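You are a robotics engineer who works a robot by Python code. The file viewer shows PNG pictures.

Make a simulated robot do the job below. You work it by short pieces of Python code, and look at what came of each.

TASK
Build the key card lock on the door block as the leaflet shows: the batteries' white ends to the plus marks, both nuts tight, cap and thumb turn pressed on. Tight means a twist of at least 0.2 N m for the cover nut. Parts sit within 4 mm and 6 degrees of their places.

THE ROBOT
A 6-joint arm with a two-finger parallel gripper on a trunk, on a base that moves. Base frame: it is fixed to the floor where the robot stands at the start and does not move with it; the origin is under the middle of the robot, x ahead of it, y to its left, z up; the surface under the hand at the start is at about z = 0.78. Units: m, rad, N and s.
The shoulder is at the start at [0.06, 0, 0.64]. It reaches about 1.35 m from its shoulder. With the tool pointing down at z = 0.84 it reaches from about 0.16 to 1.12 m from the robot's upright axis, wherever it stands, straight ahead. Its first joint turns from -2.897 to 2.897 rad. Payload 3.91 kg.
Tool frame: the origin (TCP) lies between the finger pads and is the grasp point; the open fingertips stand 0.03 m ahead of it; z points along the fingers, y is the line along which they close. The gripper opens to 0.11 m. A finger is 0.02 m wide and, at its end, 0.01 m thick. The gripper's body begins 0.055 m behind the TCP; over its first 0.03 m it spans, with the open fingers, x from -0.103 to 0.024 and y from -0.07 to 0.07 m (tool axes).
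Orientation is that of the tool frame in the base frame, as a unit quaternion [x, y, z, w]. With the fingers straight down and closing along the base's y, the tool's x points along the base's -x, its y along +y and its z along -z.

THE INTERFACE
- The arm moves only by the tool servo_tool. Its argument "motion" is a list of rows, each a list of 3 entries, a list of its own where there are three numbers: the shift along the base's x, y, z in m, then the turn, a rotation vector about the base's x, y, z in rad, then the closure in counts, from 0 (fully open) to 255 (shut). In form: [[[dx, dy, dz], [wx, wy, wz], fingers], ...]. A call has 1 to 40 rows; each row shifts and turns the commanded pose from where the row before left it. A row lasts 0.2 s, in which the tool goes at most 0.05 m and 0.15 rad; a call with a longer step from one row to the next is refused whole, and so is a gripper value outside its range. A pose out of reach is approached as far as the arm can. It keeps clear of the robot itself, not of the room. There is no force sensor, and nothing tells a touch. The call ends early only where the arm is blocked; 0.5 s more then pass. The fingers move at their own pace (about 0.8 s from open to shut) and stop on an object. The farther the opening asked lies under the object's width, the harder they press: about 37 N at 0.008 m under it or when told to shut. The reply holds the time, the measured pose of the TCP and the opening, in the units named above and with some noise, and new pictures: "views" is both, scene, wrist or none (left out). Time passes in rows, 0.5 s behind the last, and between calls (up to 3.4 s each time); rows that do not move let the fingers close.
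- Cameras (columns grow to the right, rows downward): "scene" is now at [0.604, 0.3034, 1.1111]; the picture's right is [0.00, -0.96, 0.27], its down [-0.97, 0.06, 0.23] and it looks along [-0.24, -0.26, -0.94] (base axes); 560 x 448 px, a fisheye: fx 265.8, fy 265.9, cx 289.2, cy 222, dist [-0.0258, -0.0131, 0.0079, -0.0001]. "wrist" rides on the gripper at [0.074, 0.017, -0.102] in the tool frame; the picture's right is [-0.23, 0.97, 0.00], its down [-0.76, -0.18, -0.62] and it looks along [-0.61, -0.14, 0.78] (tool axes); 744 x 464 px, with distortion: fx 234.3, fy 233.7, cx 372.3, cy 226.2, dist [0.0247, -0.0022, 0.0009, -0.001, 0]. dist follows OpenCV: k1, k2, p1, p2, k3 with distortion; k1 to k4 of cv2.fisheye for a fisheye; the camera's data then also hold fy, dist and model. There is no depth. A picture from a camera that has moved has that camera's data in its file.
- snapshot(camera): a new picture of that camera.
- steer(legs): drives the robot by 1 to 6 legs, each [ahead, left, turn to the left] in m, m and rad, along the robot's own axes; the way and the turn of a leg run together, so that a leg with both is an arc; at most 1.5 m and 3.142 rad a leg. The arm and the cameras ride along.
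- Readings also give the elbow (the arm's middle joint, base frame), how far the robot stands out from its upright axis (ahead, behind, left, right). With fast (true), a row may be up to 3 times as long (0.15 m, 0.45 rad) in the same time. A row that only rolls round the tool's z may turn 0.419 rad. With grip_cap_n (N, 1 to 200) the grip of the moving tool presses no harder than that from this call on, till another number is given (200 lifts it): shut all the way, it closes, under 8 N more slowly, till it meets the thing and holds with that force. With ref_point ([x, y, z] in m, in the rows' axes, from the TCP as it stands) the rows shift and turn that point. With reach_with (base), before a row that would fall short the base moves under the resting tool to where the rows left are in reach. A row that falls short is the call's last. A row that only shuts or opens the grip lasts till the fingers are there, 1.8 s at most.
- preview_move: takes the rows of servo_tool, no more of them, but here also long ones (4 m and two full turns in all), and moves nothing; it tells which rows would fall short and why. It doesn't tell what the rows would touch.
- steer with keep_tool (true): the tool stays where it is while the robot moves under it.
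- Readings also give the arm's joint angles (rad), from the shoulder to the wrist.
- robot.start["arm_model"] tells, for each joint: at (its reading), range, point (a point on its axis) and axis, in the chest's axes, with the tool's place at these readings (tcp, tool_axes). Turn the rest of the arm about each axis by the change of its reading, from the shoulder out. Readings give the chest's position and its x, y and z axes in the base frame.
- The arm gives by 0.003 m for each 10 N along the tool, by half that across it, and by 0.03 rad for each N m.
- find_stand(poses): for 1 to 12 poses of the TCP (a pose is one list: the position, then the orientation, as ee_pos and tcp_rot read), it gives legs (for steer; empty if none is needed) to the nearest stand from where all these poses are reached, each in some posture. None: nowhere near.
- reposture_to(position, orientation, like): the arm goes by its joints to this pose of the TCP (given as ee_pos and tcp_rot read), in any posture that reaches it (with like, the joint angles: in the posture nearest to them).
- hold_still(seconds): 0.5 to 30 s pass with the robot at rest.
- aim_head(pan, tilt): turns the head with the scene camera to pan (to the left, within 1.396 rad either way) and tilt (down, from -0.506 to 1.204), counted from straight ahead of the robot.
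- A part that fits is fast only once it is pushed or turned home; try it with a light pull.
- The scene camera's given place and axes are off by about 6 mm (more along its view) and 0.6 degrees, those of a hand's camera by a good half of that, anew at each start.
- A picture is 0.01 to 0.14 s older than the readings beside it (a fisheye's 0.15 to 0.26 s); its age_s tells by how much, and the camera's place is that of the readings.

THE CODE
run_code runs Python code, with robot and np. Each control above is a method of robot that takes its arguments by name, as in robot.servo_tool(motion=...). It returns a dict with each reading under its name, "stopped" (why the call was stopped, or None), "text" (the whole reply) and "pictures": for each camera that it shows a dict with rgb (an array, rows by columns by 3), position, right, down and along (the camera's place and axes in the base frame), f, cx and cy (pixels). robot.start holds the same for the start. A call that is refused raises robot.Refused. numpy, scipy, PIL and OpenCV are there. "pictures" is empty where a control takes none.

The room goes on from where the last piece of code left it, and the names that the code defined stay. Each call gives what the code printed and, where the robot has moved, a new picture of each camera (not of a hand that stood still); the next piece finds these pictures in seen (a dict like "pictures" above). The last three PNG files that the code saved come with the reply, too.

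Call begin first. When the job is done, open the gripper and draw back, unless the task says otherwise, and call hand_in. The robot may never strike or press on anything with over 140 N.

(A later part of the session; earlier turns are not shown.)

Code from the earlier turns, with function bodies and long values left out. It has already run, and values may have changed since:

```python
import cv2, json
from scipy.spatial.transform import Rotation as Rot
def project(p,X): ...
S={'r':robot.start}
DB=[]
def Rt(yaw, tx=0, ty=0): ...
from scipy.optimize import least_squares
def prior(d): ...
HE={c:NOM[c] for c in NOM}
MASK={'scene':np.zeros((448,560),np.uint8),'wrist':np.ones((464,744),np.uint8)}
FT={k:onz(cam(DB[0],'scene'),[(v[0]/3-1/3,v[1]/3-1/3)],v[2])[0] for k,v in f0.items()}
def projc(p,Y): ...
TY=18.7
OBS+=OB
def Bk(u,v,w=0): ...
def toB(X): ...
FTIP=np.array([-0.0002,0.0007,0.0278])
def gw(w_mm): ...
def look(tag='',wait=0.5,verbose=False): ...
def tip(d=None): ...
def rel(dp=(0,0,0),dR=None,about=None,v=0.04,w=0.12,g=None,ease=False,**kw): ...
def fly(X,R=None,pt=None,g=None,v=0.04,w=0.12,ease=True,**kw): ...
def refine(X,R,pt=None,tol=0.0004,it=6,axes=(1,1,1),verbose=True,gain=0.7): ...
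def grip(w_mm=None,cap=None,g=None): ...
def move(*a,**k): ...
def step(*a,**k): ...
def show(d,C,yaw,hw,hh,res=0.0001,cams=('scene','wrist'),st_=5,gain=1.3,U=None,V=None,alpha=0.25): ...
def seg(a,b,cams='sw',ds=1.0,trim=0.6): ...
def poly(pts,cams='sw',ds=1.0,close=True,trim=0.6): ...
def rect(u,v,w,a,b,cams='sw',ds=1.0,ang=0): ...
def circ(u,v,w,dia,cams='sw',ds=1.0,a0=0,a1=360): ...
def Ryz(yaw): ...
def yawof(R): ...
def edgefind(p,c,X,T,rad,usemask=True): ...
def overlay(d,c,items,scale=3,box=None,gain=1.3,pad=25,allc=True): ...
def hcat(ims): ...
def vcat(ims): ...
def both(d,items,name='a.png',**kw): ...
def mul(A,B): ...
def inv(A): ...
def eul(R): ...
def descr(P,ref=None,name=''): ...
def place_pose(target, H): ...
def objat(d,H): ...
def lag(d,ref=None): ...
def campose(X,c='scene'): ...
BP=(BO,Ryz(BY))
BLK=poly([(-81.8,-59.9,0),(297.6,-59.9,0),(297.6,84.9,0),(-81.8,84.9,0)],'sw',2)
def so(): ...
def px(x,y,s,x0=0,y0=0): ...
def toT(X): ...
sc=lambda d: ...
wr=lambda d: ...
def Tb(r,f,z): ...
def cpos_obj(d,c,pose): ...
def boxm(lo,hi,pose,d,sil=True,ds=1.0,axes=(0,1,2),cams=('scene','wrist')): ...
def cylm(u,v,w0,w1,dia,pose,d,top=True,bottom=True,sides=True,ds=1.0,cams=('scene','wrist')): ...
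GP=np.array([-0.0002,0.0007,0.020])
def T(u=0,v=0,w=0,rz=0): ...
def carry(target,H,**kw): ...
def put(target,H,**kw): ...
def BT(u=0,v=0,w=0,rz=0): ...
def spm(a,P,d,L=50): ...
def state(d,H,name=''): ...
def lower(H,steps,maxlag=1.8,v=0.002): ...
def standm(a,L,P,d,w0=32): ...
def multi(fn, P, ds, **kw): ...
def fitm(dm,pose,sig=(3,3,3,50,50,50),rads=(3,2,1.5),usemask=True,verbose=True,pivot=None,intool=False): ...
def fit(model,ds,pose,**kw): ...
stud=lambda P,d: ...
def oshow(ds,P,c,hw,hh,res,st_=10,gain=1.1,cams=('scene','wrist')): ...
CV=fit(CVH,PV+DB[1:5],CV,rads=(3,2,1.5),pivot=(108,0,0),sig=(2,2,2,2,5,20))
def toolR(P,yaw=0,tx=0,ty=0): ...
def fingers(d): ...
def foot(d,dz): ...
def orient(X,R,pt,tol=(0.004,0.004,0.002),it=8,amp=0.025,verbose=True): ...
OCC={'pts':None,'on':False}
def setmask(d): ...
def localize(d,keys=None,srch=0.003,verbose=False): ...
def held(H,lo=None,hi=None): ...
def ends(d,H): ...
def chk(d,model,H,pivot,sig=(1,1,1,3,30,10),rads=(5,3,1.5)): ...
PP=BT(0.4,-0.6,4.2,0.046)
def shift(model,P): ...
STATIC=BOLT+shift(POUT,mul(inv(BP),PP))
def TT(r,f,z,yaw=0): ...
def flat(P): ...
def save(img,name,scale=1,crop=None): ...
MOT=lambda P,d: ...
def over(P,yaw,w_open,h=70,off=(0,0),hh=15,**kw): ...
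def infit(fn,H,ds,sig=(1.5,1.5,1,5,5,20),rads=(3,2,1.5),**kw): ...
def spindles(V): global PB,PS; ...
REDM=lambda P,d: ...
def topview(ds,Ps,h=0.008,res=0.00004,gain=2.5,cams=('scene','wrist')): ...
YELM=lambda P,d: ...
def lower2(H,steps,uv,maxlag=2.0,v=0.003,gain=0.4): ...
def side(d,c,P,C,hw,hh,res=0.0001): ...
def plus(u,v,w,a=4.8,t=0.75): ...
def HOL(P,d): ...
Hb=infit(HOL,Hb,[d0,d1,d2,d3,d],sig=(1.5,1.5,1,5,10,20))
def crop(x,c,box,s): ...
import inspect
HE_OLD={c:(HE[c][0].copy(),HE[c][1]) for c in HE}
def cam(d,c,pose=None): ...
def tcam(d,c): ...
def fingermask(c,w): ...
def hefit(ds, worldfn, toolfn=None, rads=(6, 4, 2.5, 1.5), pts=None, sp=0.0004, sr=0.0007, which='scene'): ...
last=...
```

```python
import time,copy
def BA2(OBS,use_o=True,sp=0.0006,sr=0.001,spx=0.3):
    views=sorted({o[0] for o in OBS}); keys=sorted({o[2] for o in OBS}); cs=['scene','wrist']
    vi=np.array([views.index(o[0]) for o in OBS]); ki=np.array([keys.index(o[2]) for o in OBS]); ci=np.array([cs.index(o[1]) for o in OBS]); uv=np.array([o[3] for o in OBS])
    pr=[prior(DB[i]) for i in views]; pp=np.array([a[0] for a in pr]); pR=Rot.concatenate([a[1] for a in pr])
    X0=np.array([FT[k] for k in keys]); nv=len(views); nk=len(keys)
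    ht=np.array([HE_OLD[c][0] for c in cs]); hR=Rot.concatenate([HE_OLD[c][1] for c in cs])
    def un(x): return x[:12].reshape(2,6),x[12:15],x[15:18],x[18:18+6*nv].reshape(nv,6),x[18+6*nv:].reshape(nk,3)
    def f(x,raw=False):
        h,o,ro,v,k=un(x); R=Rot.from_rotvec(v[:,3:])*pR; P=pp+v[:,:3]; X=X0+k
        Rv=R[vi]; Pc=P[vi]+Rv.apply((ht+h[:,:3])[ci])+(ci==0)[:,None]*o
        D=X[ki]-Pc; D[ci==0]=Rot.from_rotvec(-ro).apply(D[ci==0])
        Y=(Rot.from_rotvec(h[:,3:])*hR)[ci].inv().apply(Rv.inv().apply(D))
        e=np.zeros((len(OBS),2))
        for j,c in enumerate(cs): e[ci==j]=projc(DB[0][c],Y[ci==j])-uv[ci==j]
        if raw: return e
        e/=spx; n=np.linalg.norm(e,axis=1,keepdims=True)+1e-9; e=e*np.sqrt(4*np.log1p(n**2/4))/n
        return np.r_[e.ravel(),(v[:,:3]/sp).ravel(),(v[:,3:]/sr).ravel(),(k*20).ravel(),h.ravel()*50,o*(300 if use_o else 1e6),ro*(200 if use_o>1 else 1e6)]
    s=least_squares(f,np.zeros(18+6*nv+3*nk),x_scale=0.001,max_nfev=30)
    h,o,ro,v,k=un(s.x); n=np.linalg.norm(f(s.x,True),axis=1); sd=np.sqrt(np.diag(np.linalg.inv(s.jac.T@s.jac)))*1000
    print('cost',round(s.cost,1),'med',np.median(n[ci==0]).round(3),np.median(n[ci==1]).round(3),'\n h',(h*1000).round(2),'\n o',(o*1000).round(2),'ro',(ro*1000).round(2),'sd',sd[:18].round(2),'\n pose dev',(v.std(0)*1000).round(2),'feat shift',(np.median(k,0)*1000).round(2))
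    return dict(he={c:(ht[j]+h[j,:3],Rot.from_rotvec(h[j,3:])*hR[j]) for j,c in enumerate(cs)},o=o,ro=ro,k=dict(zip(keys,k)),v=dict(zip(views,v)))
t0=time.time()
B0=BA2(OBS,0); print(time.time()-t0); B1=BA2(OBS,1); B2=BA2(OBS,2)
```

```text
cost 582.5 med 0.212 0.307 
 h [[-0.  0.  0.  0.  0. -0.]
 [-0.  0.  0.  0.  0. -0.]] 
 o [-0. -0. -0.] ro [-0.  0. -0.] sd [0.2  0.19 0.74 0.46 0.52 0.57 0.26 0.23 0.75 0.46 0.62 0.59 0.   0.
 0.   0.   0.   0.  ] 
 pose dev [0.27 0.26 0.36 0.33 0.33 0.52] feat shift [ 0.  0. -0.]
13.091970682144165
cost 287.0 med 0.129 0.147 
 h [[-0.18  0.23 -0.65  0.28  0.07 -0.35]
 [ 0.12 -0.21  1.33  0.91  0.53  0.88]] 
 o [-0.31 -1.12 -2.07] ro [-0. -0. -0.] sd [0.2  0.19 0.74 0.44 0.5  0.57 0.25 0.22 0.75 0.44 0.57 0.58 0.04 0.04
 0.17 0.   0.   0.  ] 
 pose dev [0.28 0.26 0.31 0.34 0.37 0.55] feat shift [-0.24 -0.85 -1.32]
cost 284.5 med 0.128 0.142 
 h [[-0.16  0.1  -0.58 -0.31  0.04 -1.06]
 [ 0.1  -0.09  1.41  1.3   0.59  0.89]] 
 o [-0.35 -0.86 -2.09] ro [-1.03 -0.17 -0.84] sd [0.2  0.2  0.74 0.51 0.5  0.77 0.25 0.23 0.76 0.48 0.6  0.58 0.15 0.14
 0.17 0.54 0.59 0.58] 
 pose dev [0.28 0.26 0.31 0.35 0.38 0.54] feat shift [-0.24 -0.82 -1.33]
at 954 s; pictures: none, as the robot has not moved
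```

```python
OW={'scene':B1['o'].copy(),'wrist':np.zeros(3)}
for c in HE: HE[c]=B1['he'][c]
for d in DB: d.pop('he',None)
SH=np.median(np.array(list(B1['k'].values())),0)
FT_OLD=dict(FT)
for k in FT: FT[k]=FT[k]+B1['k'].get(k,SH)
def cam(d,c,pose=None):
    p,R=pose if pose is not None else d.get('pose',None) or prior(d)[:2]
    q=dict(d[c]); q['position']=p+R.apply(HE[c][0])+OW[c]; M=(R*HE[c][1]).as_matrix()
    q['right'],q['down'],q['along']=M.T
    return q
def tcam(d,c):
    R=Rot.from_quat(d['r']['tcp_rot']); q=dict(d[c]); q['position']=HE[c][0]+R.inv().apply(OW[c]); q['right'],q['down'],q['along']=HE[c][1].as_matrix().T
    return q
def fingermask(c,w,d=None):
    m=np.zeros((448,560),np.uint8) if c=='scene' else np.ones((464,744),np.uint8)
    if c=='scene': cv2.circle(m,(289,222),275,1,-1)
    else: cv2.fillPoly(m,[np.array([(80,464),(145,365),(185,302),(555,250),(600,255),(612,325),(720,464)])],0)
    p=tcam(d or DB[-1],c)
    for s in(-1,1):
        for z0,z1,t in((0.0,0.0305,0.011),(-0.03,0.002,0.016),(-0.05,-0.03,0.018)):
            P=np.array([[x,FTIP[1]+s*(w/2+y),z] for x in(-0.0107,0.0107) for y in(-0.0008,t) for z in(z0,z1)])
            uv=project(p,P); cv2.fillConvexPoly(m,cv2.convexHull(np.round(uv).astype(np.int32)),0)
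    return m
def setmask(d):
    for c in HE:
        MASK[c]=fingermask(c,d['r']['grip_width'],d)
        if OCC['on'] and OCC['pts'] is not None:
            p=tcam(d,c); X=OCC['pts']; D=X-p['position']; ok=D@p['along']>0.1*np.linalg.norm(D,axis=1)
            uv=np.clip(project(p,X[ok]),-3000,3000); m=np.zeros_like(MASK[c]); cv2.fillConvexPoly(m,cv2.convexHull(np.round(uv).astype(np.int32)),1)
            MASK[c][cv2.dilate(m,np.ones((7,7),np.uint8))>0]=0
for i,d in enumerate(DB):
    if i in B1['v']: p,R,_=prior(d); v=B1['v'][i]; d['pose']=(p+v[:3],Rot.from_rotvec(v[3:])*R)
    else: d['pose']=prior(d)[:2]
BP_OLD=BP; BPn=(BP[0]+SH,BP[1])
res=[]
for i in (269,284,303,318,320,330,355,365,378,380,403,421,422,423,424):
    d=DB[i]; OCC['on']=i>420
    F=fit(BLK+STATIC,d,BPn,sig=(2,2,2,2,2,2),rads=(4,2.5,1.5),pivot=toB(d['pose'][0]),verbose=True); OCC['on']=False
    Q=mul(inv(BPn),F); c=np.array([0.108,0,0]); print(i,round(yawof(d['pose'][1])),((Q[0]+Q[1].apply(c)-c)*1000).round(2),(Q[1].as_rotvec()*1000).round(1)); res.append(np.r_[Q[0]+Q[1].apply(c)-c,Q[1].as_rotvec()])
print(np.mean(res,0)*1000,np.std(res,0)*1000)
```

```text
fit n 1491 med 0.13 inl 0.96 dx [ 0.08 -0.33  0.18 -0.33 -0.66  1.07] sd [0.09 0.07 0.05 0.51 0.32 0.2 ]
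269 99 [ 0.09 -0.44  0.12] [-0.3 -0.7  1.1]
fit n 1575 med 0.14 inl 0.96 dx [-0.72  0.14 -0.04 -1.44 -0.78 -0.29] sd [0.08 0.06 0.03 0.57 0.3  0.16]
284 98 [-0.64 -0.01 -0.03] [-1.4 -0.8 -0.3]
fit n 1361 med 0.18 inl 0.93 dx [-0.16 -1.    0.71  4.17  0.01 -1.28] sd [0.11 0.12 0.06 0.81 0.6  0.21]
303 9 [-0.16 -0.53  0.71] [ 4.2  0.  -1.3]
fit n 1825 med 0.14 inl 0.95 dx [-0.56 -0.66 -0.27  1.36 -1.41  0.22] sd [0.08 0.08 0.06 0.59 0.32 0.18]
318 99 [-0.4  -0.47 -0.07] [ 1.4 -1.4  0.2]
fit n 1023 med 0.16 inl 0.92 dx [-0.03 -1.15 -0.47  3.85  0.59 -0.82] sd [0.11 0.13 0.07 0.87 0.71 0.32]
320 9 [-0.1  -0.79 -0.56] [ 3.9  0.6 -0.8]
fit n 1107 med 0.16 inl 0.98 dx [-0.32 -0.18  0.14  1.17 -0.17 -0.34] sd [0.12 0.18 0.12 1.16 0.7  0.34]
330 9 [-0.31  0.03  0.05] [ 1.2 -0.2 -0.3]
fit n 1309 med 0.18 inl 0.93 dx [ 0.17 -0.47 -0.13  1.24  0.27 -1.19] sd [0.11 0.09 0.05 0.68 0.51 0.21]
355 5 [ 0.14 -0.38 -0.14] [ 1.2  0.3 -1.2]
fit n 1051 med 0.16 inl 0.96 dx [ 0.01 -0.13  0.07  1.21  0.18  0.32] sd [0.14 0.2  0.13 1.2  0.74 0.38]
365 9 [-0.    0.01  0.03] [1.2 0.2 0.3]
fit n 1801 med 0.13 inl 0.93 dx [-0.24 -0.21 -0.44  1.94 -1.65 -0.  ] sd [0.1  0.09 0.07 0.61 0.35 0.19]
378 99 [-0.01  0.06 -0.15] [ 1.9 -1.7 -0. ]
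fit n 1060 med 0.19 inl 0.89 dx [-0.16 -1.05  0.25  3.66  0.31 -1.41] sd [0.08 0.1  0.06 0.8  0.66 0.25]
380 9 [-0.19 -0.82  0.23] [ 3.7  0.3 -1.4]
fit n 1828 med 0.13 inl 0.93 dx [-0.86 -1.21 -0.4   1.87 -1.58 -1.03] sd [0.1  0.09 0.07 0.61 0.35 0.19]
403 99 [-0.57 -1.04 -0.12] [ 1.9 -1.6 -1. ]
fit n 596 med 0.14 inl 0.99 dx [-0.   -0.36  0.04 -1.15  1.81  0.53] sd [0.22 0.21 0.19 1.32 1.33 0.64]
421 -171 [-0.23 -0.64  0.51] [-1.2  1.8  0.5]
fit n 1003 med 0.15 inl 0.95 dx [-0.43 -1.41  0.49  4.35 -0.07  0.27] sd [0.11 0.14 0.07 0.94 0.63 0.22]
422 -171 [-0.42 -0.86  0.49] [ 4.4 -0.1  0.3]
fit n 643 med 0.18 inl 0.95 dx [-0.1  -0.74  0.38  3.47  1.33 -0.33] sd [0.05 0.06 0.05 0.72 0.53 0.29]
423 -171 [-0.17 -0.53  0.49] [ 3.5  1.3 -0.3]
fit n 629 med 0.19 inl 0.92 dx [ 0.04 -0.3   0.39  3.53  1.53 -0.08] sd [0.05 0.06 0.05 0.72 0.53 0.3 ]
424 -171 [-0.04 -0.1   0.51] [ 3.5  1.5 -0.1]
[-0.2008 -0.4347  0.1376  1.9266 -0.0195 -0.2901] [0.2223 0.35   0.3329 1.832  1.0388 0.7051]
at 954 s; pictures: none, as the robot has not moved
```

```python
for m in BLK+STATIC: print((m['P'][0]*1000).round(1),(m['P'][-1]*1000).round(1),m['cams'],len(m['P']))
print(descr(PP,BP,'PP'))
```

```text
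[-81.2 -59.9   0. ] [297.  -59.9   0. ] sw 190
[297.6 -59.3   0. ] [297.6  84.3   0. ] sw 72
[297.   84.9   0. ] [-81.2  84.9   0. ] sw 190
[-81.8  84.3   0. ] [-81.8 -59.3   0. ] sw 72
[ 49.1 -67.1 -17. ] [ 49.1 -82.9 -17. ] sw 32
[ 49.7 -83.5 -17. ] [ 80.5 -83.5 -17. ] sw 62
[ 81.1 -82.9 -17. ] [ 81.1 -67.1 -17. ] sw 32
[-49.  -26.6   4.2] [265.4 -26.4   4.2] sw 158
[266.  -25.8   4.2] [266.   25.    4.2] sw 26
[265.4  25.6   4.2] [-49.   25.4   4.2] sw 158
[-49.6  24.8   4.2] [-49.6 -26.    4.2] sw 26
PP pos mm [ 0.4 -0.6  4.2] rot mrad [0.  0.  0.8]
None
at 954 s; pictures: none, as the robot has not moved
```

```python
from scipy.sparse import lil_matrix
def jfit(ds,fn,th0,sth,rads=(2.5,1.5),sp=0.0004,sr=0.0007,occ=lambda d:False,free=True,verbose=True):
    """fn(th,d)->list of (model,pose); the number of points must not depend on th. joint fit of th and view poses"""
    th0=np.array(th0,float); sth=np.array(sth,float); nt=len(th0); n=len(ds); x=np.zeros(nt+(6*n if free else 0)); pr=[prior(d)[:2] if free else d['pose'] for d in ds]
    def pose(x,i):
        if not free: return pr[i]
        y=x[nt+6*i:nt+6*i+6]*1e-3; return (pr[i][0]+y[:3],Rot.from_rotvec(y[3:])*pr[i][1])
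    def pts(th,d,c,tang=False):
        X=[];Tt=[]
        for model,(p_,R_) in fn(th,d):
            mm=[m for m in model if c[0] in m['cams']]
            if mm: X.append(p_+R_.apply(np.vstack([m['P'] for m in mm]))); Tt.append(R_.apply(np.vstack([m['T'] for m in mm])))
        return (np.vstack(X),np.vstack(Tt)) if X else (None,None)
    for rad in rads:
        th=th0+x[:nt]; M=[]
        for i,d in enumerate(ds):
            OCC['on']=occ(d); setmask(d); OCC['on']=False
            for c in HE:
                X,T_=pts(th,d,c)
                if X is None: continue
                p=cam(d,c,pose(x,i)); q,nn,ok,g=edgefind(p,c,X,T_,rad,True)
                if not ok.any(): continue
                L=np.linalg.norm(X-p['position'],axis=1); w=(np.sqrt(np.minimum(g,25)/25)/np.sqrt(1+(0.00015*p['f']/L/0.3)**2))[ok]
                r=lambda X,p: ((project(p,X[ok])-q[ok])*nn[ok]).sum(1)
                e0=r(X,p); J=np.zeros((len(e0),len(x)))
                for j in range(nt):
                    t=th.copy(); h=sth[j]*0.01; t[j]+=h; J[:,j]=(r(pts(t,d,c)[0],p)-e0)/h
                if free:
                    for j in range(6):
                        y=x.copy(); y[nt+6*i+j]+=0.02; J[:,nt+6*i+j]=(r(X,cam(d,c,pose(y,i)))-e0)/0.02
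                M.append((e0,J,w))
        e0=np.concatenate([m[0] for m in M]); J=np.vstack([m[1] for m in M]); w=np.concatenate([m[2] for m in M]); sc_=max(0.35,rad*0.2)
        pw=1/np.r_[sth,np.tile(np.r_[[sp*1e3]*3,[sr*1e3]*3],n if free else 0)]; dx=np.zeros(len(x))
        for it in range(10):
            e=(e0+J@dx)*w/sc_; W=0.49*(w/sc_)**2/(1+e**2); A=J.T@(J*W[:,None])+np.diag(pw**2)
            dx=np.linalg.solve(A,-J.T@(W*e0)-pw**2*x)
        x=x+dx
    e=e0+J@dx; sd=np.sqrt(np.diag(np.linalg.inv(A)))
    if verbose: print('n',len(e),'med',np.median(np.abs(e)).round(3),'inl',(np.abs(e)<0.7).mean().round(2),'\n th',(th0+x[:nt]).round(2),'\n sd',sd[:nt].round(2))
    if free:
        if verbose: print(' pose dev rms',x[nt:].reshape(n,6).std(0).round(2))
        for i,d in enumerate(ds): d['pose']=pose(x,i)
    return th0+x[:nt]
def segn(a,b,n,cams='sw',trim=0.6):
    a=np.array(a,float);b=np.array(b,float);L=np.linalg.norm(b-a);s=np.linspace(trim,L-trim,n)[:,None];t=(b-a)/L
    return [dict(P=(a+s*t)/1000,T=np.tile(t,(n,1)),cams=cams)]
def boxn(u0,u1,v0,v1,w,nu,nv,cams='sw'): return segn((u0,v0,w),(u1,v0,w),nu,cams)+segn((u1,v0,w),(u1,v1,w),nv,cams)+segn((u1,v1,w),(u0,v1,w),nu,cams)+segn((u0,v1,w),(u0,v0,w),nv,cams)
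def PT(P,t): return mul(P,(np.array(t[:3])/1000,Rot.from_rotvec(np.array(t[3:6])/1000)))
def blkfn(t,d):
    P=PT(BPn,t[:6]); 
    blk=boxn(-81.8+t[6],297.6+t[7],-59.9+t[8],84.9+t[9],t[10],190,72)
    bolt=segn((49.1+t[11],-66.5,-17+t[14]),(49.1+t[11],-83.5+t[13],-17+t[14]),32)+segn((49.1+t[11],-83.5+t[13],-17+t[14]),(81.1+t[12],-83.5+t[13],-17+t[14]),62)+segn((81.1+t[12],-83.5+t[13],-17+t[14]),(81.1+t[12],-66.5,-17+t[14]),32)
    pl=boxn(-50-t[15],265.6+t[15],-26-t[16],26+t[16],0,158,26)
    return [(blk+bolt,P),(pl,mul(P,(np.array([0.4,-0.6,4.2])/1000,Rot.from_rotvec([0,0,(0.8+t[17])/1000]))))]
ids=(269,284,303,318,320,330,355,365,378,380,403,421,422,423,424)
th=jfit([DB[i] for i in ids],blkfn,np.zeros(18),[2,2,2,2,2,2,1,1,1,1,0.5,1,1,1,1,0.5,0.5,1],rads=(3,2,1.5),occ=lambda d:d['r']['t']>945)
```

```text
n 18287 med 0.123 inl 0.96 
 th [-0.17 -0.41 -0.03  0.48 -0.53 -0.1  -0.09 -0.02  0.15  0.12  0.03  0.45
 -0.52  0.19  0.35  0.1   0.1  -0.44] 
 sd [0.11 0.11 0.11 0.36 0.23 0.19 0.04 0.04 0.02 0.02 0.03 0.04 0.04 0.03
 0.06 0.03 0.01 0.1 ]
 pose dev rms [0.35 0.26 0.3  0.57 0.67 0.6 ]
at 954 s; pictures: none, as the robot has not moved
```

```python
(m1,P1),(m2,P2)=blkfn(th,None)
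# keep the block frame level, carry the small tilt in the model points
Pc=mul(P1,T(108,0,0)); BY=yawof(P1[1]); print('BY',BY)
BP=mul((Pc[0],Ryz(BY)),T(-108,0,0)); BO=BP[0].copy(); br=BP[1].apply([1,0,0]); bf=BP[1].apply([0,1,0])
mm1=shift(m1,mul(inv(BP),P1)); BLK=mm1[:4]; BOLT=mm1[4:]; PLO=shift(m2,mul(inv(BP),P2)); STATIC=BOLT+PLO
PP=(P2[0]+0,Ryz(yawof(P2[1]))); PP=BT(*toB(P2[0])[:2],4.2,yawof(P2[1])-BY); descr(PP,BP,'PP'); print(BO)
CV_OLD=CV; CV=(CV[0]+SH,CV[1])
FTIP_OLD=FTIP.copy()
# fingertips from several views
def fingfn(t,d):
    w=d['r']['grip_width']*1000; m=[]
    for s in(-1,1):
        y0=t[1]+s*(w/2+t[3]); y1=y0+s*(10.4+t[5]); x0=t[0]-9.7-t[4]; x1=t[0]+9.7+t[4]; z=t[2]
        m+=segn((x0,y0,z),(x0,y1,z),8,'s',2)+segn((x1,y0,z),(x1,y1,z),8,'w',2)+segn((x0,y0,z),(x1,y0,z),12,'sw',2)
    return m
ims=[]
for i in (406,411):
    d=DB[i]; ims.append(hcat([overlay(d,c,[(fingfn([0.1,0.2,29.2,0,0,0],d),d['pose'],(255,0,255))],scale=None,allc=False) for c in HE]))
save(vcat(ims),'a.png')
Hb0=Hb; Hb=(Hb[0]+np.array([0.3,-0.5,1.4])/1000,Hb[1])
Hb=infit(HOL,Hb,DB[419:425])
```

```text
BY 8.893994229789474
PP pos mm [ 0.4 -0.6  4.2] rot mrad [0.  0.  0.4]
[0.447  0.4023 0.8679]
fit n 3402 med 0.22 inl 0.87 dx [ -0.17   0.08  -0.91   6.78 -18.14  -5.28] sd [0.01 0.02 0.02 1.81 0.7  0.36]
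in-hand change pos mm [-0.17  0.08 -0.91] rot mrad [  6.8 -18.1  -5.3]
at 954 s; pictures: a.png
```

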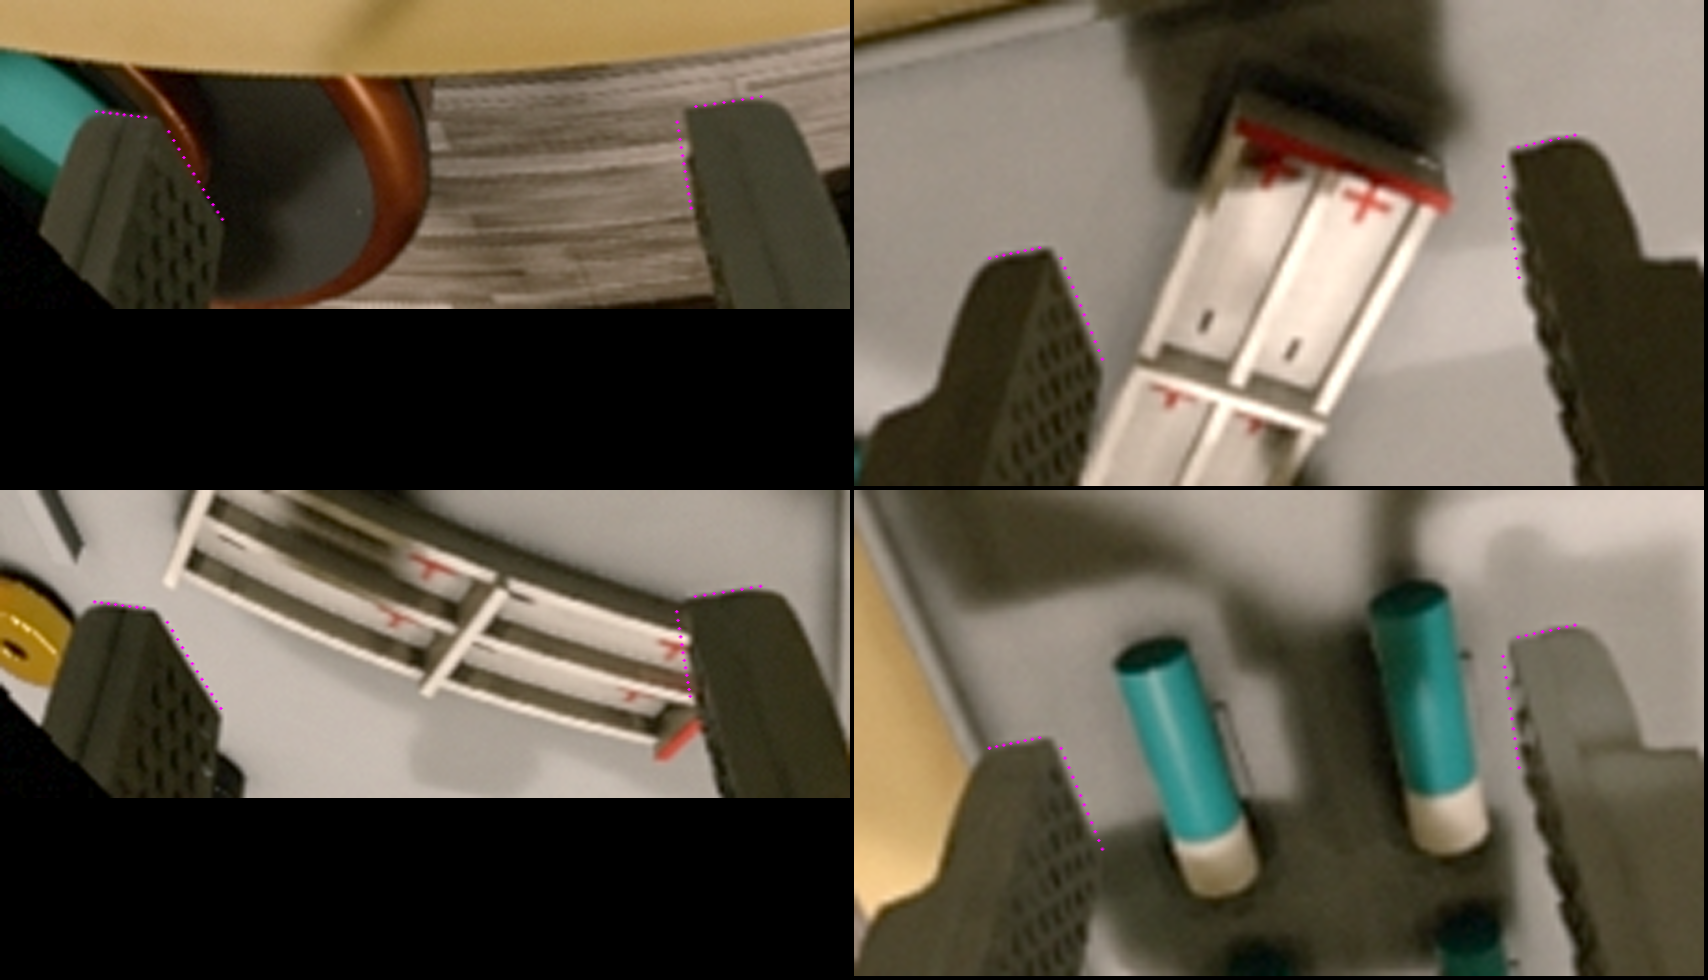

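```python
FTIP[:]=[0.0001,0.0002,0.0292]; GP[:]=[0.0001,0.0002,0.0214]
for i in range(406,421): localize(DB[i])
P0=objat(DB[418],Hb); print(toT(P0[0]),eul(P0[1]*Ryz(yawof(P0[1])).inv()),yawof(P0[1])); P0=flat(P0)
def resample(model,n):
    out=[]
    for m in model:
        k=np.linspace(0,1,n)[:,None]; out.append(dict(m,P=m['P'][0]*(1-k)+m['P'][-1]*k,T=np.tile(m['T'][0],(n,1))))
    return out
def HOL2(t,P,d):
    a,b,h=t[0],t[1],t[2]
    m=resample(boxm((-a,-b,-h),(a,b,-t[3]),P,d,axes=(0,)),50)+resample(boxm((-a,-b,-h),(a,b,0),P,d,axes=(1,)),36)
    m+=segn((t[4],-b,0.2),(t[4],b,0.2),30)+segn((a+0.3,-b,0.2),(a+0.3,b,0.2),30)
    for u in(t[5],t[6]):
        for v in(-t[7],t[7]): m+=resample(plus(u,v,-t[8]),4)
    return m
def f1(t,d):
    P=PT(P0,[t[0],t[1],t[2],0,0,t[3]]); return [(HOL2(t[4:],P0,d),P)]
ds=[DB[i] for i in (406,408,409,410,411,412,413,414,415,416,417,418)]
t1=jfit(ds,f1,[0,0,0,0,54.8,19.5,12.5,4,52.1,-9.5,43.9,9,9.7],[2,2,2,10,1,0.5,1,1,1,1,1,0.5,1],rads=(3,2,1.5))
P1=PT(P0,[t1[0],t1[1],t1[2],0,0,t1[3]]); print(toT(P1[0]))
Hc=mul(inv(DB[418]['pose']),P1); descr(Hc,Hb,'vs fit')
HOLn=lambda P,d: HOL2(t1[4:],P,d)
for i in (418,419,420,421,422,423,424): infit(HOLn,Hc,[DB[i]])
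d=DB[424]; both(d,[(HOLn(objat(d,Hc),d),objat(d,Hc),(255,0,255))],allc=False)
```

```text
[0.4657 0.5312 0.7982] [ 7.9 20.   0. ] -106.89330940982262
n 7780 med 0.223 inl 0.85 
 th [-0.28  0.15  1.11  3.93 54.73 19.46 12.53  4.51 52.01 -9.68 43.94  9.
 11.07] 
 sd [0.12 0.12 0.12 0.33 0.02 0.01 0.09 0.06 0.02 0.03 0.02 0.01 0.04]
 pose dev rms [0.3  0.26 0.29 0.12 0.2  0.16]
[0.466  0.5313 0.7993]
vs fit pos mm [ 0.08 -0.11  1.31] rot mrad [ 1.8 21.4  4. ]
fit n 501 med 0.21 inl 0.81 dx [ 0.   -0.02  0.01  1.44 -0.35  0.37] sd [0.03 0.06 0.06 3.56 1.72 1.03]
in-hand change pos mm [ 0.   -0.02  0.01] rot mrad [ 1.4 -0.3  0.4]
fit n 436 med 0.24 inl 0.88 dx [ 0.04  0.08 -0.02  1.06 -0.36 -1.41] sd [0.03 0.06 0.07 3.68 1.81 0.98]
in-hand change pos mm [ 0.04  0.08 -0.02] rot mrad [ 1.1 -0.4 -1.4]
fit n 481 med 0.26 inl 0.83 dx [ 0.03  0.01 -0.09 -0.5   0.32 -0.59] sd [0.03 0.06 0.07 3.67 1.77 1.06]
in-hand change pos mm [ 0.03  0.01 -0.09] rot mrad [-0.5  0.3 -0.6]
fit n 523 med 0.22 inl 0.92 dx [ 0.09  0.04 -0.09  0.6  -2.11 -1.69] sd [0.03 0.05 0.06 3.48 1.64 0.88]
in-hand change pos mm [ 0.09  0.04 -0.09] rot mrad [ 0.6 -2.1 -1.7]
fit n 533 med 0.21 inl 0.95 dx [ 0.08  0.08 -0.03  1.36 -3.74 -2.76] sd [0.03 0.05 0.05 3.5  1.75 0.89]
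in-hand change pos mm [ 0.08  0.08 -0.03] rot mrad [ 1.4 -3.7 -2.8]
fit n 528 med 0.23 inl 0.93 dx [ 0.06  0.1   0.    1.58 -0.94 -3.27] sd [0.03 0.05 0.05 3.47 1.67 0.94]
in-hand change pos mm [0.06 0.1  0.  ] rot mrad [ 1.6 -0.9 -3.3]
fit n 530 med 0.24 inl 0.94 dx [ 0.07  0.09  0.02  2.01 -1.   -3.68] sd [0.03 0.05 0.05 3.44 1.67 0.91]
in-hand change pos mm [0.07 0.09 0.02] rot mrad [ 2.  -1.  -3.7]
at 954 s; pictures: a.png
```

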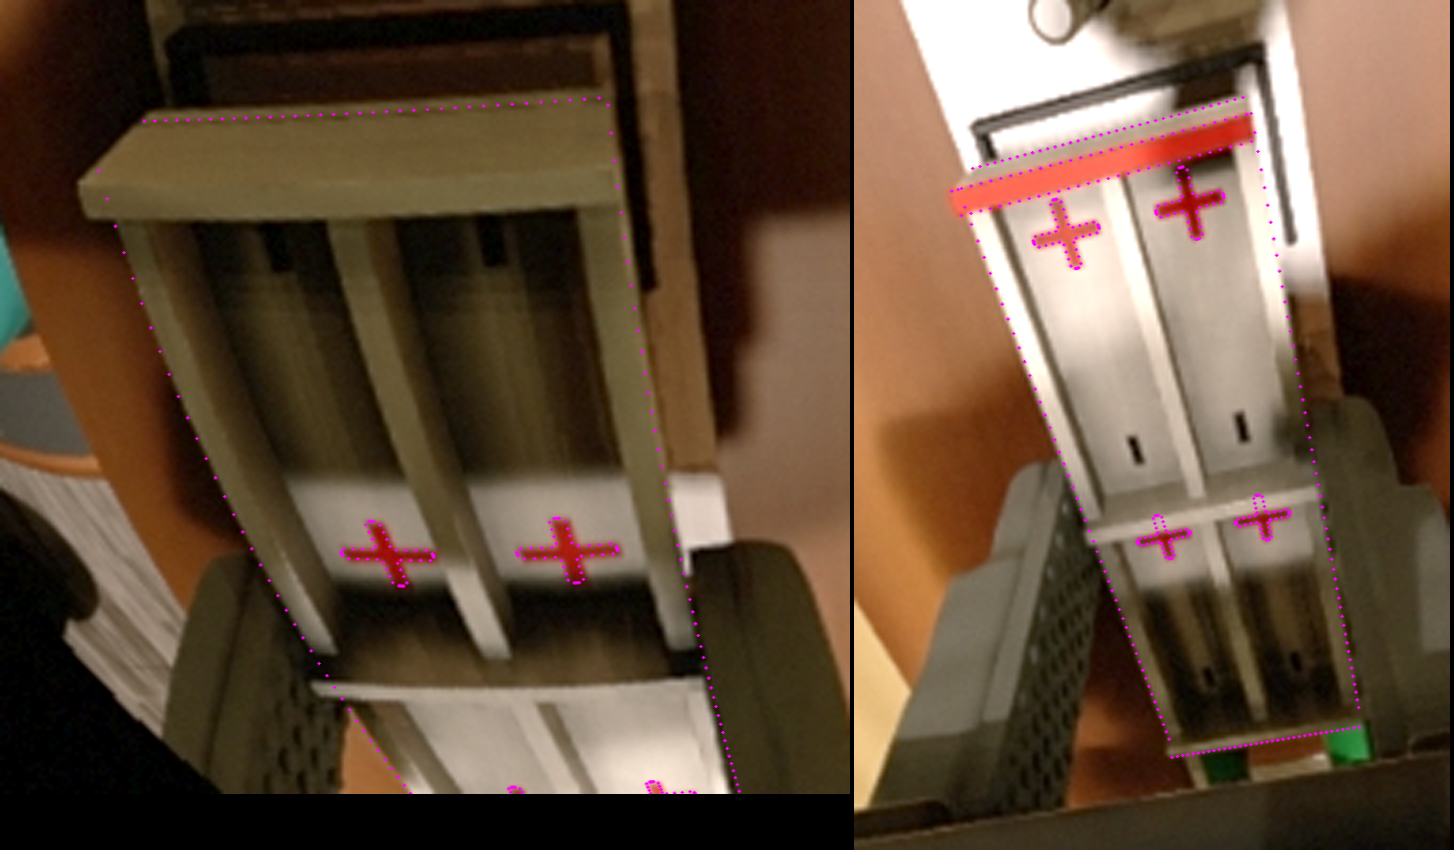

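```python
Hb=infit(HOLn,Hc,DB[421:425]); held(Hb,(-56,-21,-13),(56,21,1))
for i in (330,365,421,422,423,424):
    if i<420: held(None)
    else: held(Hb,(-56,-21,-13),(56,21,1))
    localize(DB[i])
def pocket(t,d):
    P=mul(PP,T(t[0],t[1],0,t[2])); m=[]
    P00=mul(PP,T(185.7,0,0))
    for s in(-1,1):
        lo=[min(s*t[3],s*(t[3]+t[5])),-t[4],0]; hi=[max(s*t[3],s*(t[3]+t[5])),t[4],t[6]]
        m+=resample(boxm(lo,hi,P00,d,axes=(1,)),30)
        for q in(-1,1):
            lo=[min(s*35,s*54),min(q*t[4],q*(t[4]+t[5])),0]; hi=[max(s*35,s*54),max(q*t[4],q*(t[4]+t[5])),t[6]]
            m+=resample(boxm(lo,hi,P00,d,axes=(0,)),16)
    return [(m,P)]
tp=jfit([DB[i] for i in (330,365,421,422,423,424)],pocket,[185.7,0,0,55.9,20.4,2,4],[1,1,0.3,1,1,0.5,1],free=False,occ=lambda d:d['r']['t']>945,rads=(2,1.5,1))
save(hcat([overlay(DB[i],c,[(pocket(tp,DB[i])[0][0],pocket(tp,DB[i])[0][1],(255,0,255))],scale=None,allc=False) for i,c in ((421,'scene'),(422,'scene'),(365,'scene'))]),'a.png')
```

```text
fit n 2116 med 0.23 inl 0.93 dx [ 0.08  0.06 -0.02  2.45 -2.14 -2.79] sd [0.01 0.03 0.03 2.18 0.89 0.46]
in-hand change pos mm [ 0.08  0.06 -0.02] rot mrad [ 2.4 -2.1 -2.8]
n 1608 med 0.154 inl 0.97 
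 th [185.8   -0.08  -0.05  55.83  20.5    1.63   4.6 ] 
 sd [0.02 0.02 0.02 0.02 0.02 0.03 0.08]
at 954 s; pictures: a.png
```

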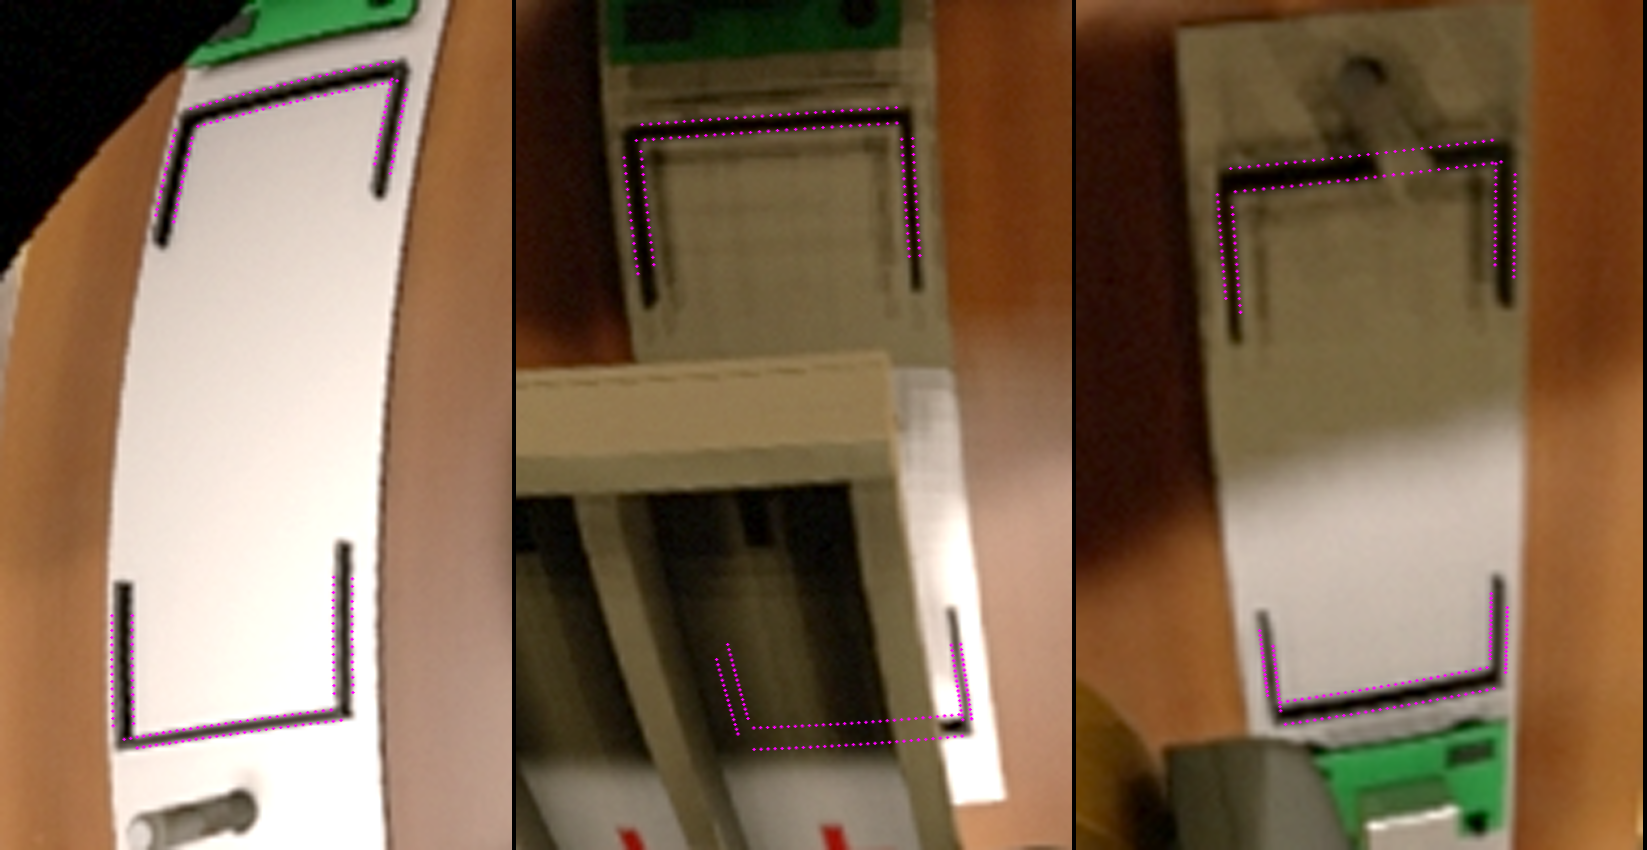

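```python
held(Hb,(-56,-21,-13),(56,21,1))
d=look(); state(d,Hb)
tg=mul(PP,T(185.8,0,21.5)); X,R,pt=place_pose(tg,Hb)
d=put(tg,Hb,it=2,v=0.006)
d=orient(X,R,pt,tol=(0.005,0.005,0.003),it=3,amp=0.02)
d=refine(X,R,pt,tol=0.0003); state(d,Hb)
both(d,[(HOLn(objat(d,Hb),d),objat(d,Hb),(255,0,255)),(pocket(tp,d)[0][0],pocket(tp,d)[0][1],(0,255,0))],allc=False)
```

```text
obj [185.89   0.58  34.77] rot [-1.8  0.8  0.3] lag [ 0.6  1.4 -0.2] [ 4.3 -3.  -1.5] w 0.0384
it 1 err mm [-0.37  0.15 -0.18] mrad [0.5 2.1 0.1] cmd-meas [ 0.7 -1.9  0.7] nloc -1 w 0.0384
  orient [0.5 2.1 0.1]
it 6 err mm [-0.35 -0.18 -0.07] mrad [0.3 2.5 0. ] cmd-meas [ 0.8 -1.2  0.6] nloc -1 w 0.0384
 obj [186.32  -0.91  25.63] rot [-2.4  0.7  0.4] lag [1.3 0.7 0.6] [ 2.4 -0.7 -0. ] w 0.0384
at 964 s; pictures: scene, wrist, a.png
```

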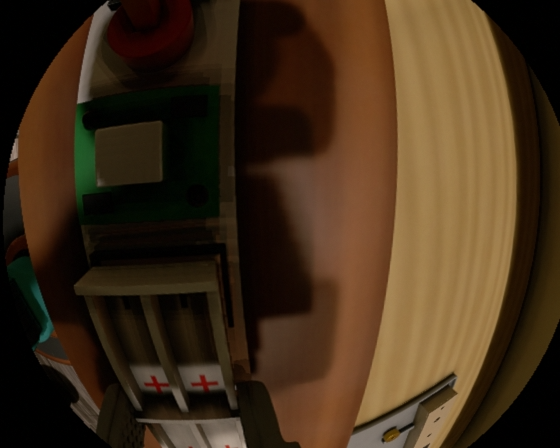

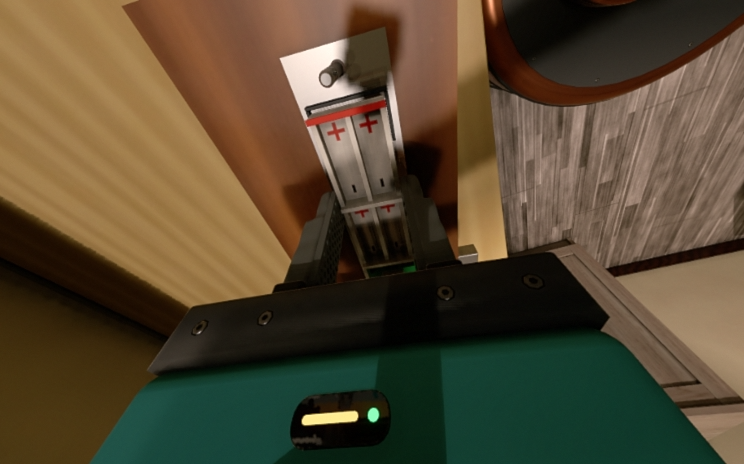

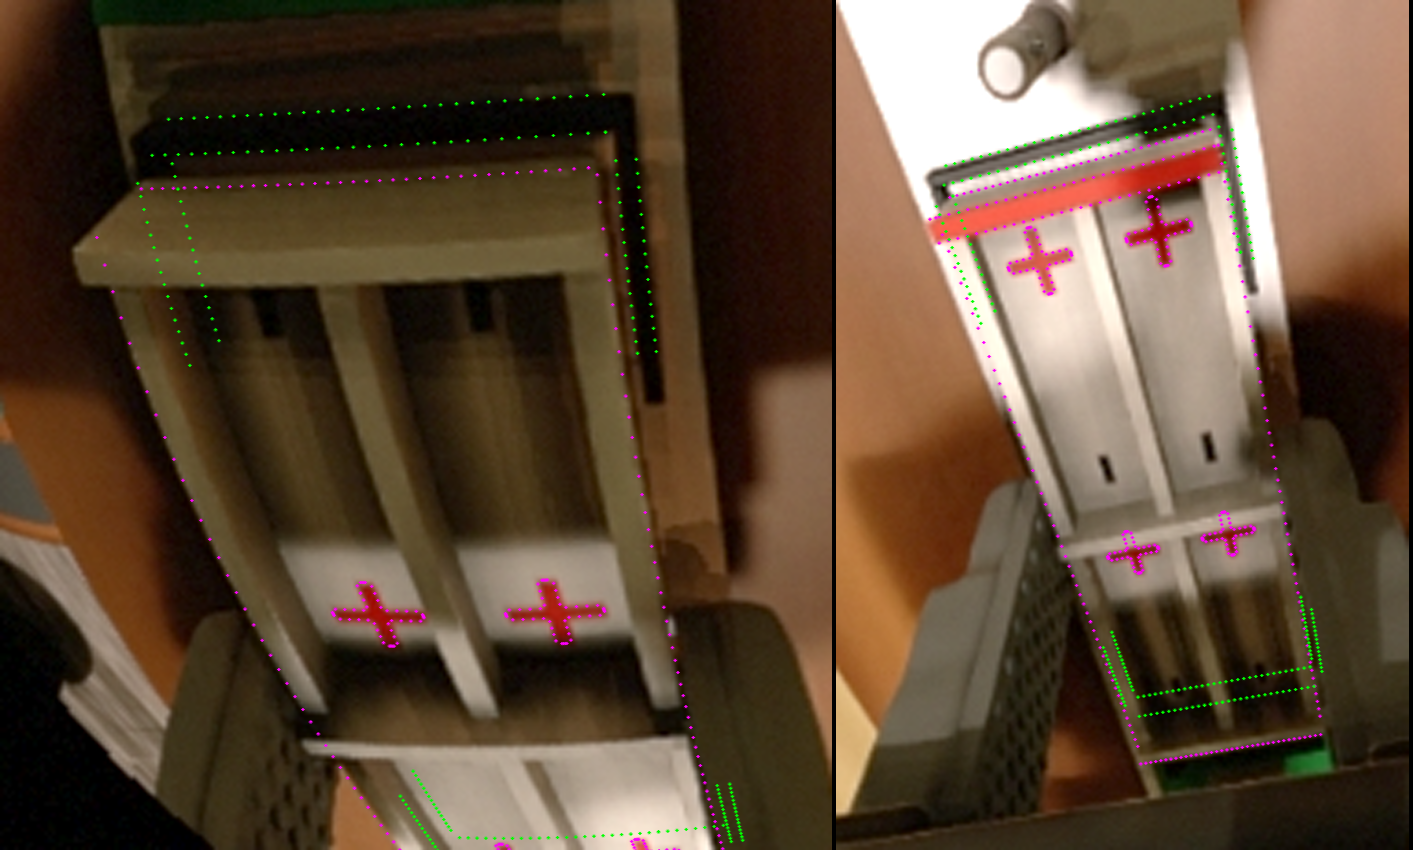

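```python
print(toB(tip(d)))
uv=toB(mul(PP,T(185.8,0,0))[0])[:2]
d=lower2(Hb,[1.5,1.5,1.5,1.5,1.5,1,1,1],uv,maxlag=1.8,v=0.002)
infit(HOLn,Hb,[d])
both(d,[(HOLn(objat(d,Hb),d),objat(d,Hb),(255,0,255)),(pocket(tp,d)[0][0],pocket(tp,d)[0][1],(0,255,0))],allc=False)
```

```text
[186.7199  -0.9186  15.0583]
 obj [185.99  -0.96  24.43] rot [-2.2  0.5  0.4] lag [1.6 0.9 0.2] [ 2.2 -0.5 -0. ] w 0.0384
 obj [186.68  -1.02  22.24] rot [-2.2  0.7  0.6] lag [1.  1.1 0.9] [ 2.2 -0.7 -0.2] w 0.0384
 obj [186.36  -1.07  21.03] rot [-2.   0.4  0.5] lag [1.1 1.4 0.7] [ 2.  -0.4 -0.2] w 0.0384
 obj [186.72  -0.23  19.67] rot [-2.3  0.4  0.6] lag [0.7 0.7 0.5] [ 2.3 -0.4 -0.2] w 0.0384
 obj [186.52  -0.35  18.29] rot [ 0.7 -3.1  0.2] lag [0.6 0.7 0.4] [-0.7  3.1  0.2] w 0.0384
 obj [186.49  -0.35  18.29] rot [ 0.9 -3.2  0.1] lag [ 0.5  0.6 -0.6] [-0.9  3.2  0.3] w 0.0384
 obj [185.93  -0.37  18.29] rot [ 1.1 -3.2 -0.1] lag [ 1.   0.6 -1.6] [-1.1  3.2  0.5] w 0.0384
resisted
fit n 499 med 0.2 inl 0.96 dx [-0.06 -0.01  0.05  1.23  1.72 -0.39] sd [0.03 0.05 0.06 3.43 1.61 0.91]
in-hand change pos mm [-0.06 -0.01  0.05] rot mrad [ 1.2  1.7 -0.4]
at 971 s; pictures: scene, wrist, a.png
```

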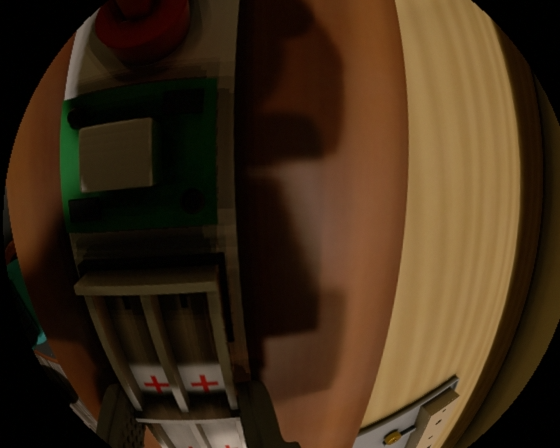

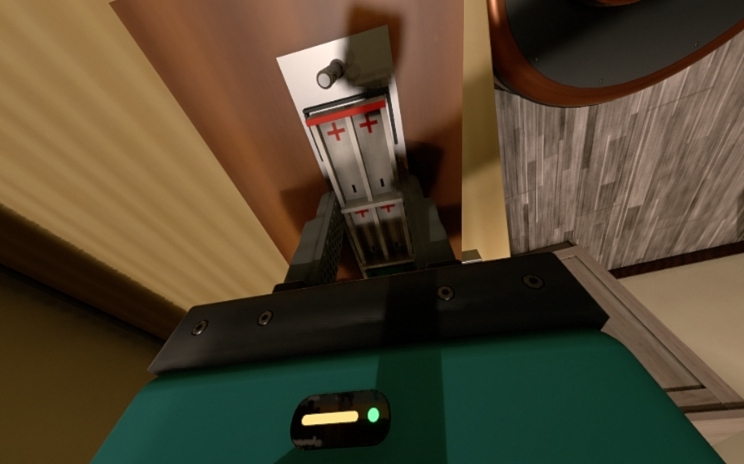

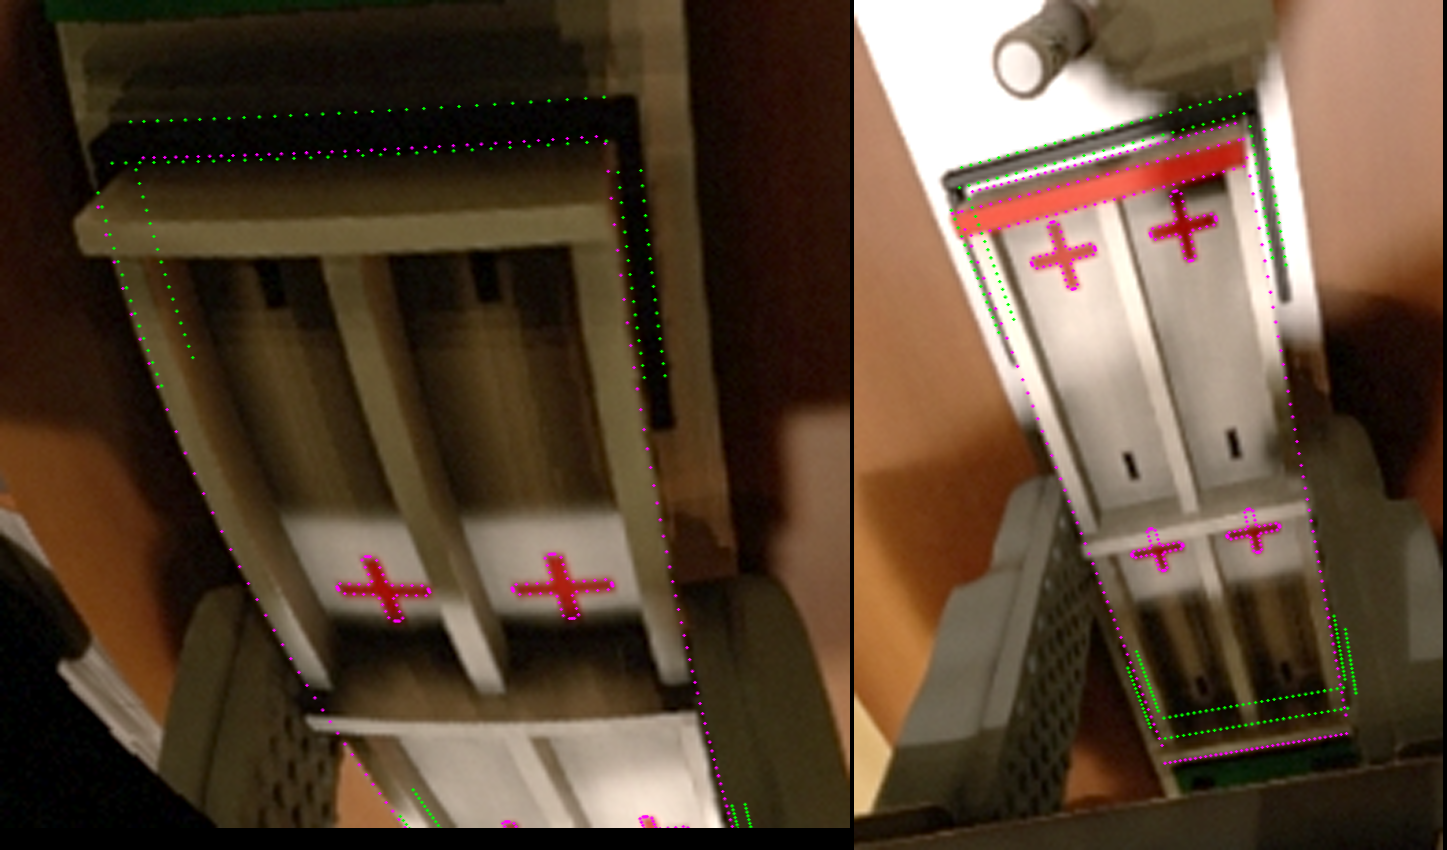

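```python
rel([0,0,0.0016],v=0.002); grip(47); held(None); d=look(); PH=objat(d,Hb); PH=BT(186.2,-0.4,18.25)
rel([0,0,0.03],v=0.015); d1=look(); rel([0,0,0.05],v=0.03); d2=look()
PH=multi(HOLn,PH,[d,d1,d2],sig=(1.5,1.5,1,10,10,10)); descr(PH,BP,'holder')
both(d2,[(HOLn(PH,d2),PH,(255,0,255))],allc=False)
```

```text
fit n 2226 med 0.22 inl 0.91 dx [-0.44 -0.04  0.21  9.28  0.39  1.65] sd [0.02 0.03 0.03 2.43 0.71 0.49]
holder pos mm [185.76  -0.44  18.46] rot mrad [9.3 0.4 1.7]
at 976 s; pictures: scene, wrist, a.png
```

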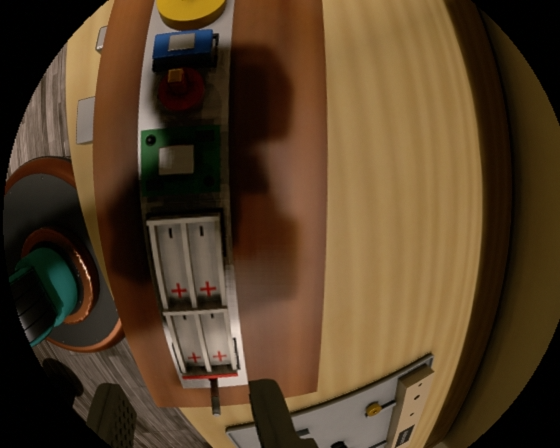

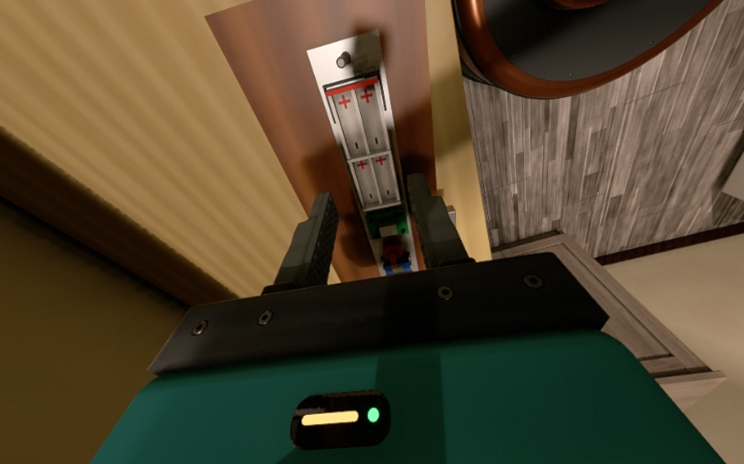

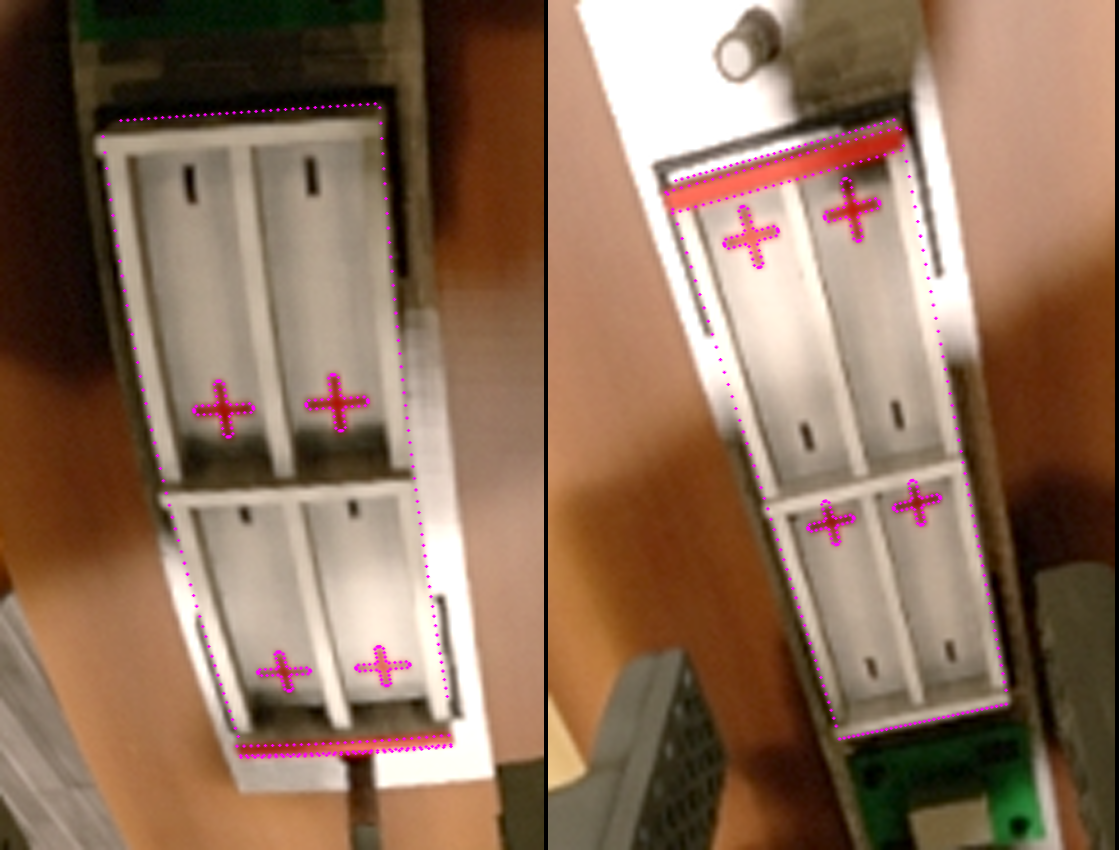

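```python
PH=BT(185.8,-0.45,18.35,0.08)
fly(Bk(230,0,125)); 
fly(Tb(0.56,0.50,0.985),Rt(TY),g=gw(58)); va=look()
fly(Tb(0.603,0.47,0.87),Rt(TY)); vb=look()
fly(Tb(0.603,0.54,0.85),Rt(TY)); vc=look()
print(va['nloc'],vb['nloc'],vc['nloc'])
save(hcat(show(vb,Tb(0.603,0.515,0.7935),TY,0.085,0.05,res=0.0002,st_=10)),'a.png')
```

```text
2 1 3
at 989 s; pictures: scene, wrist, a.png
```

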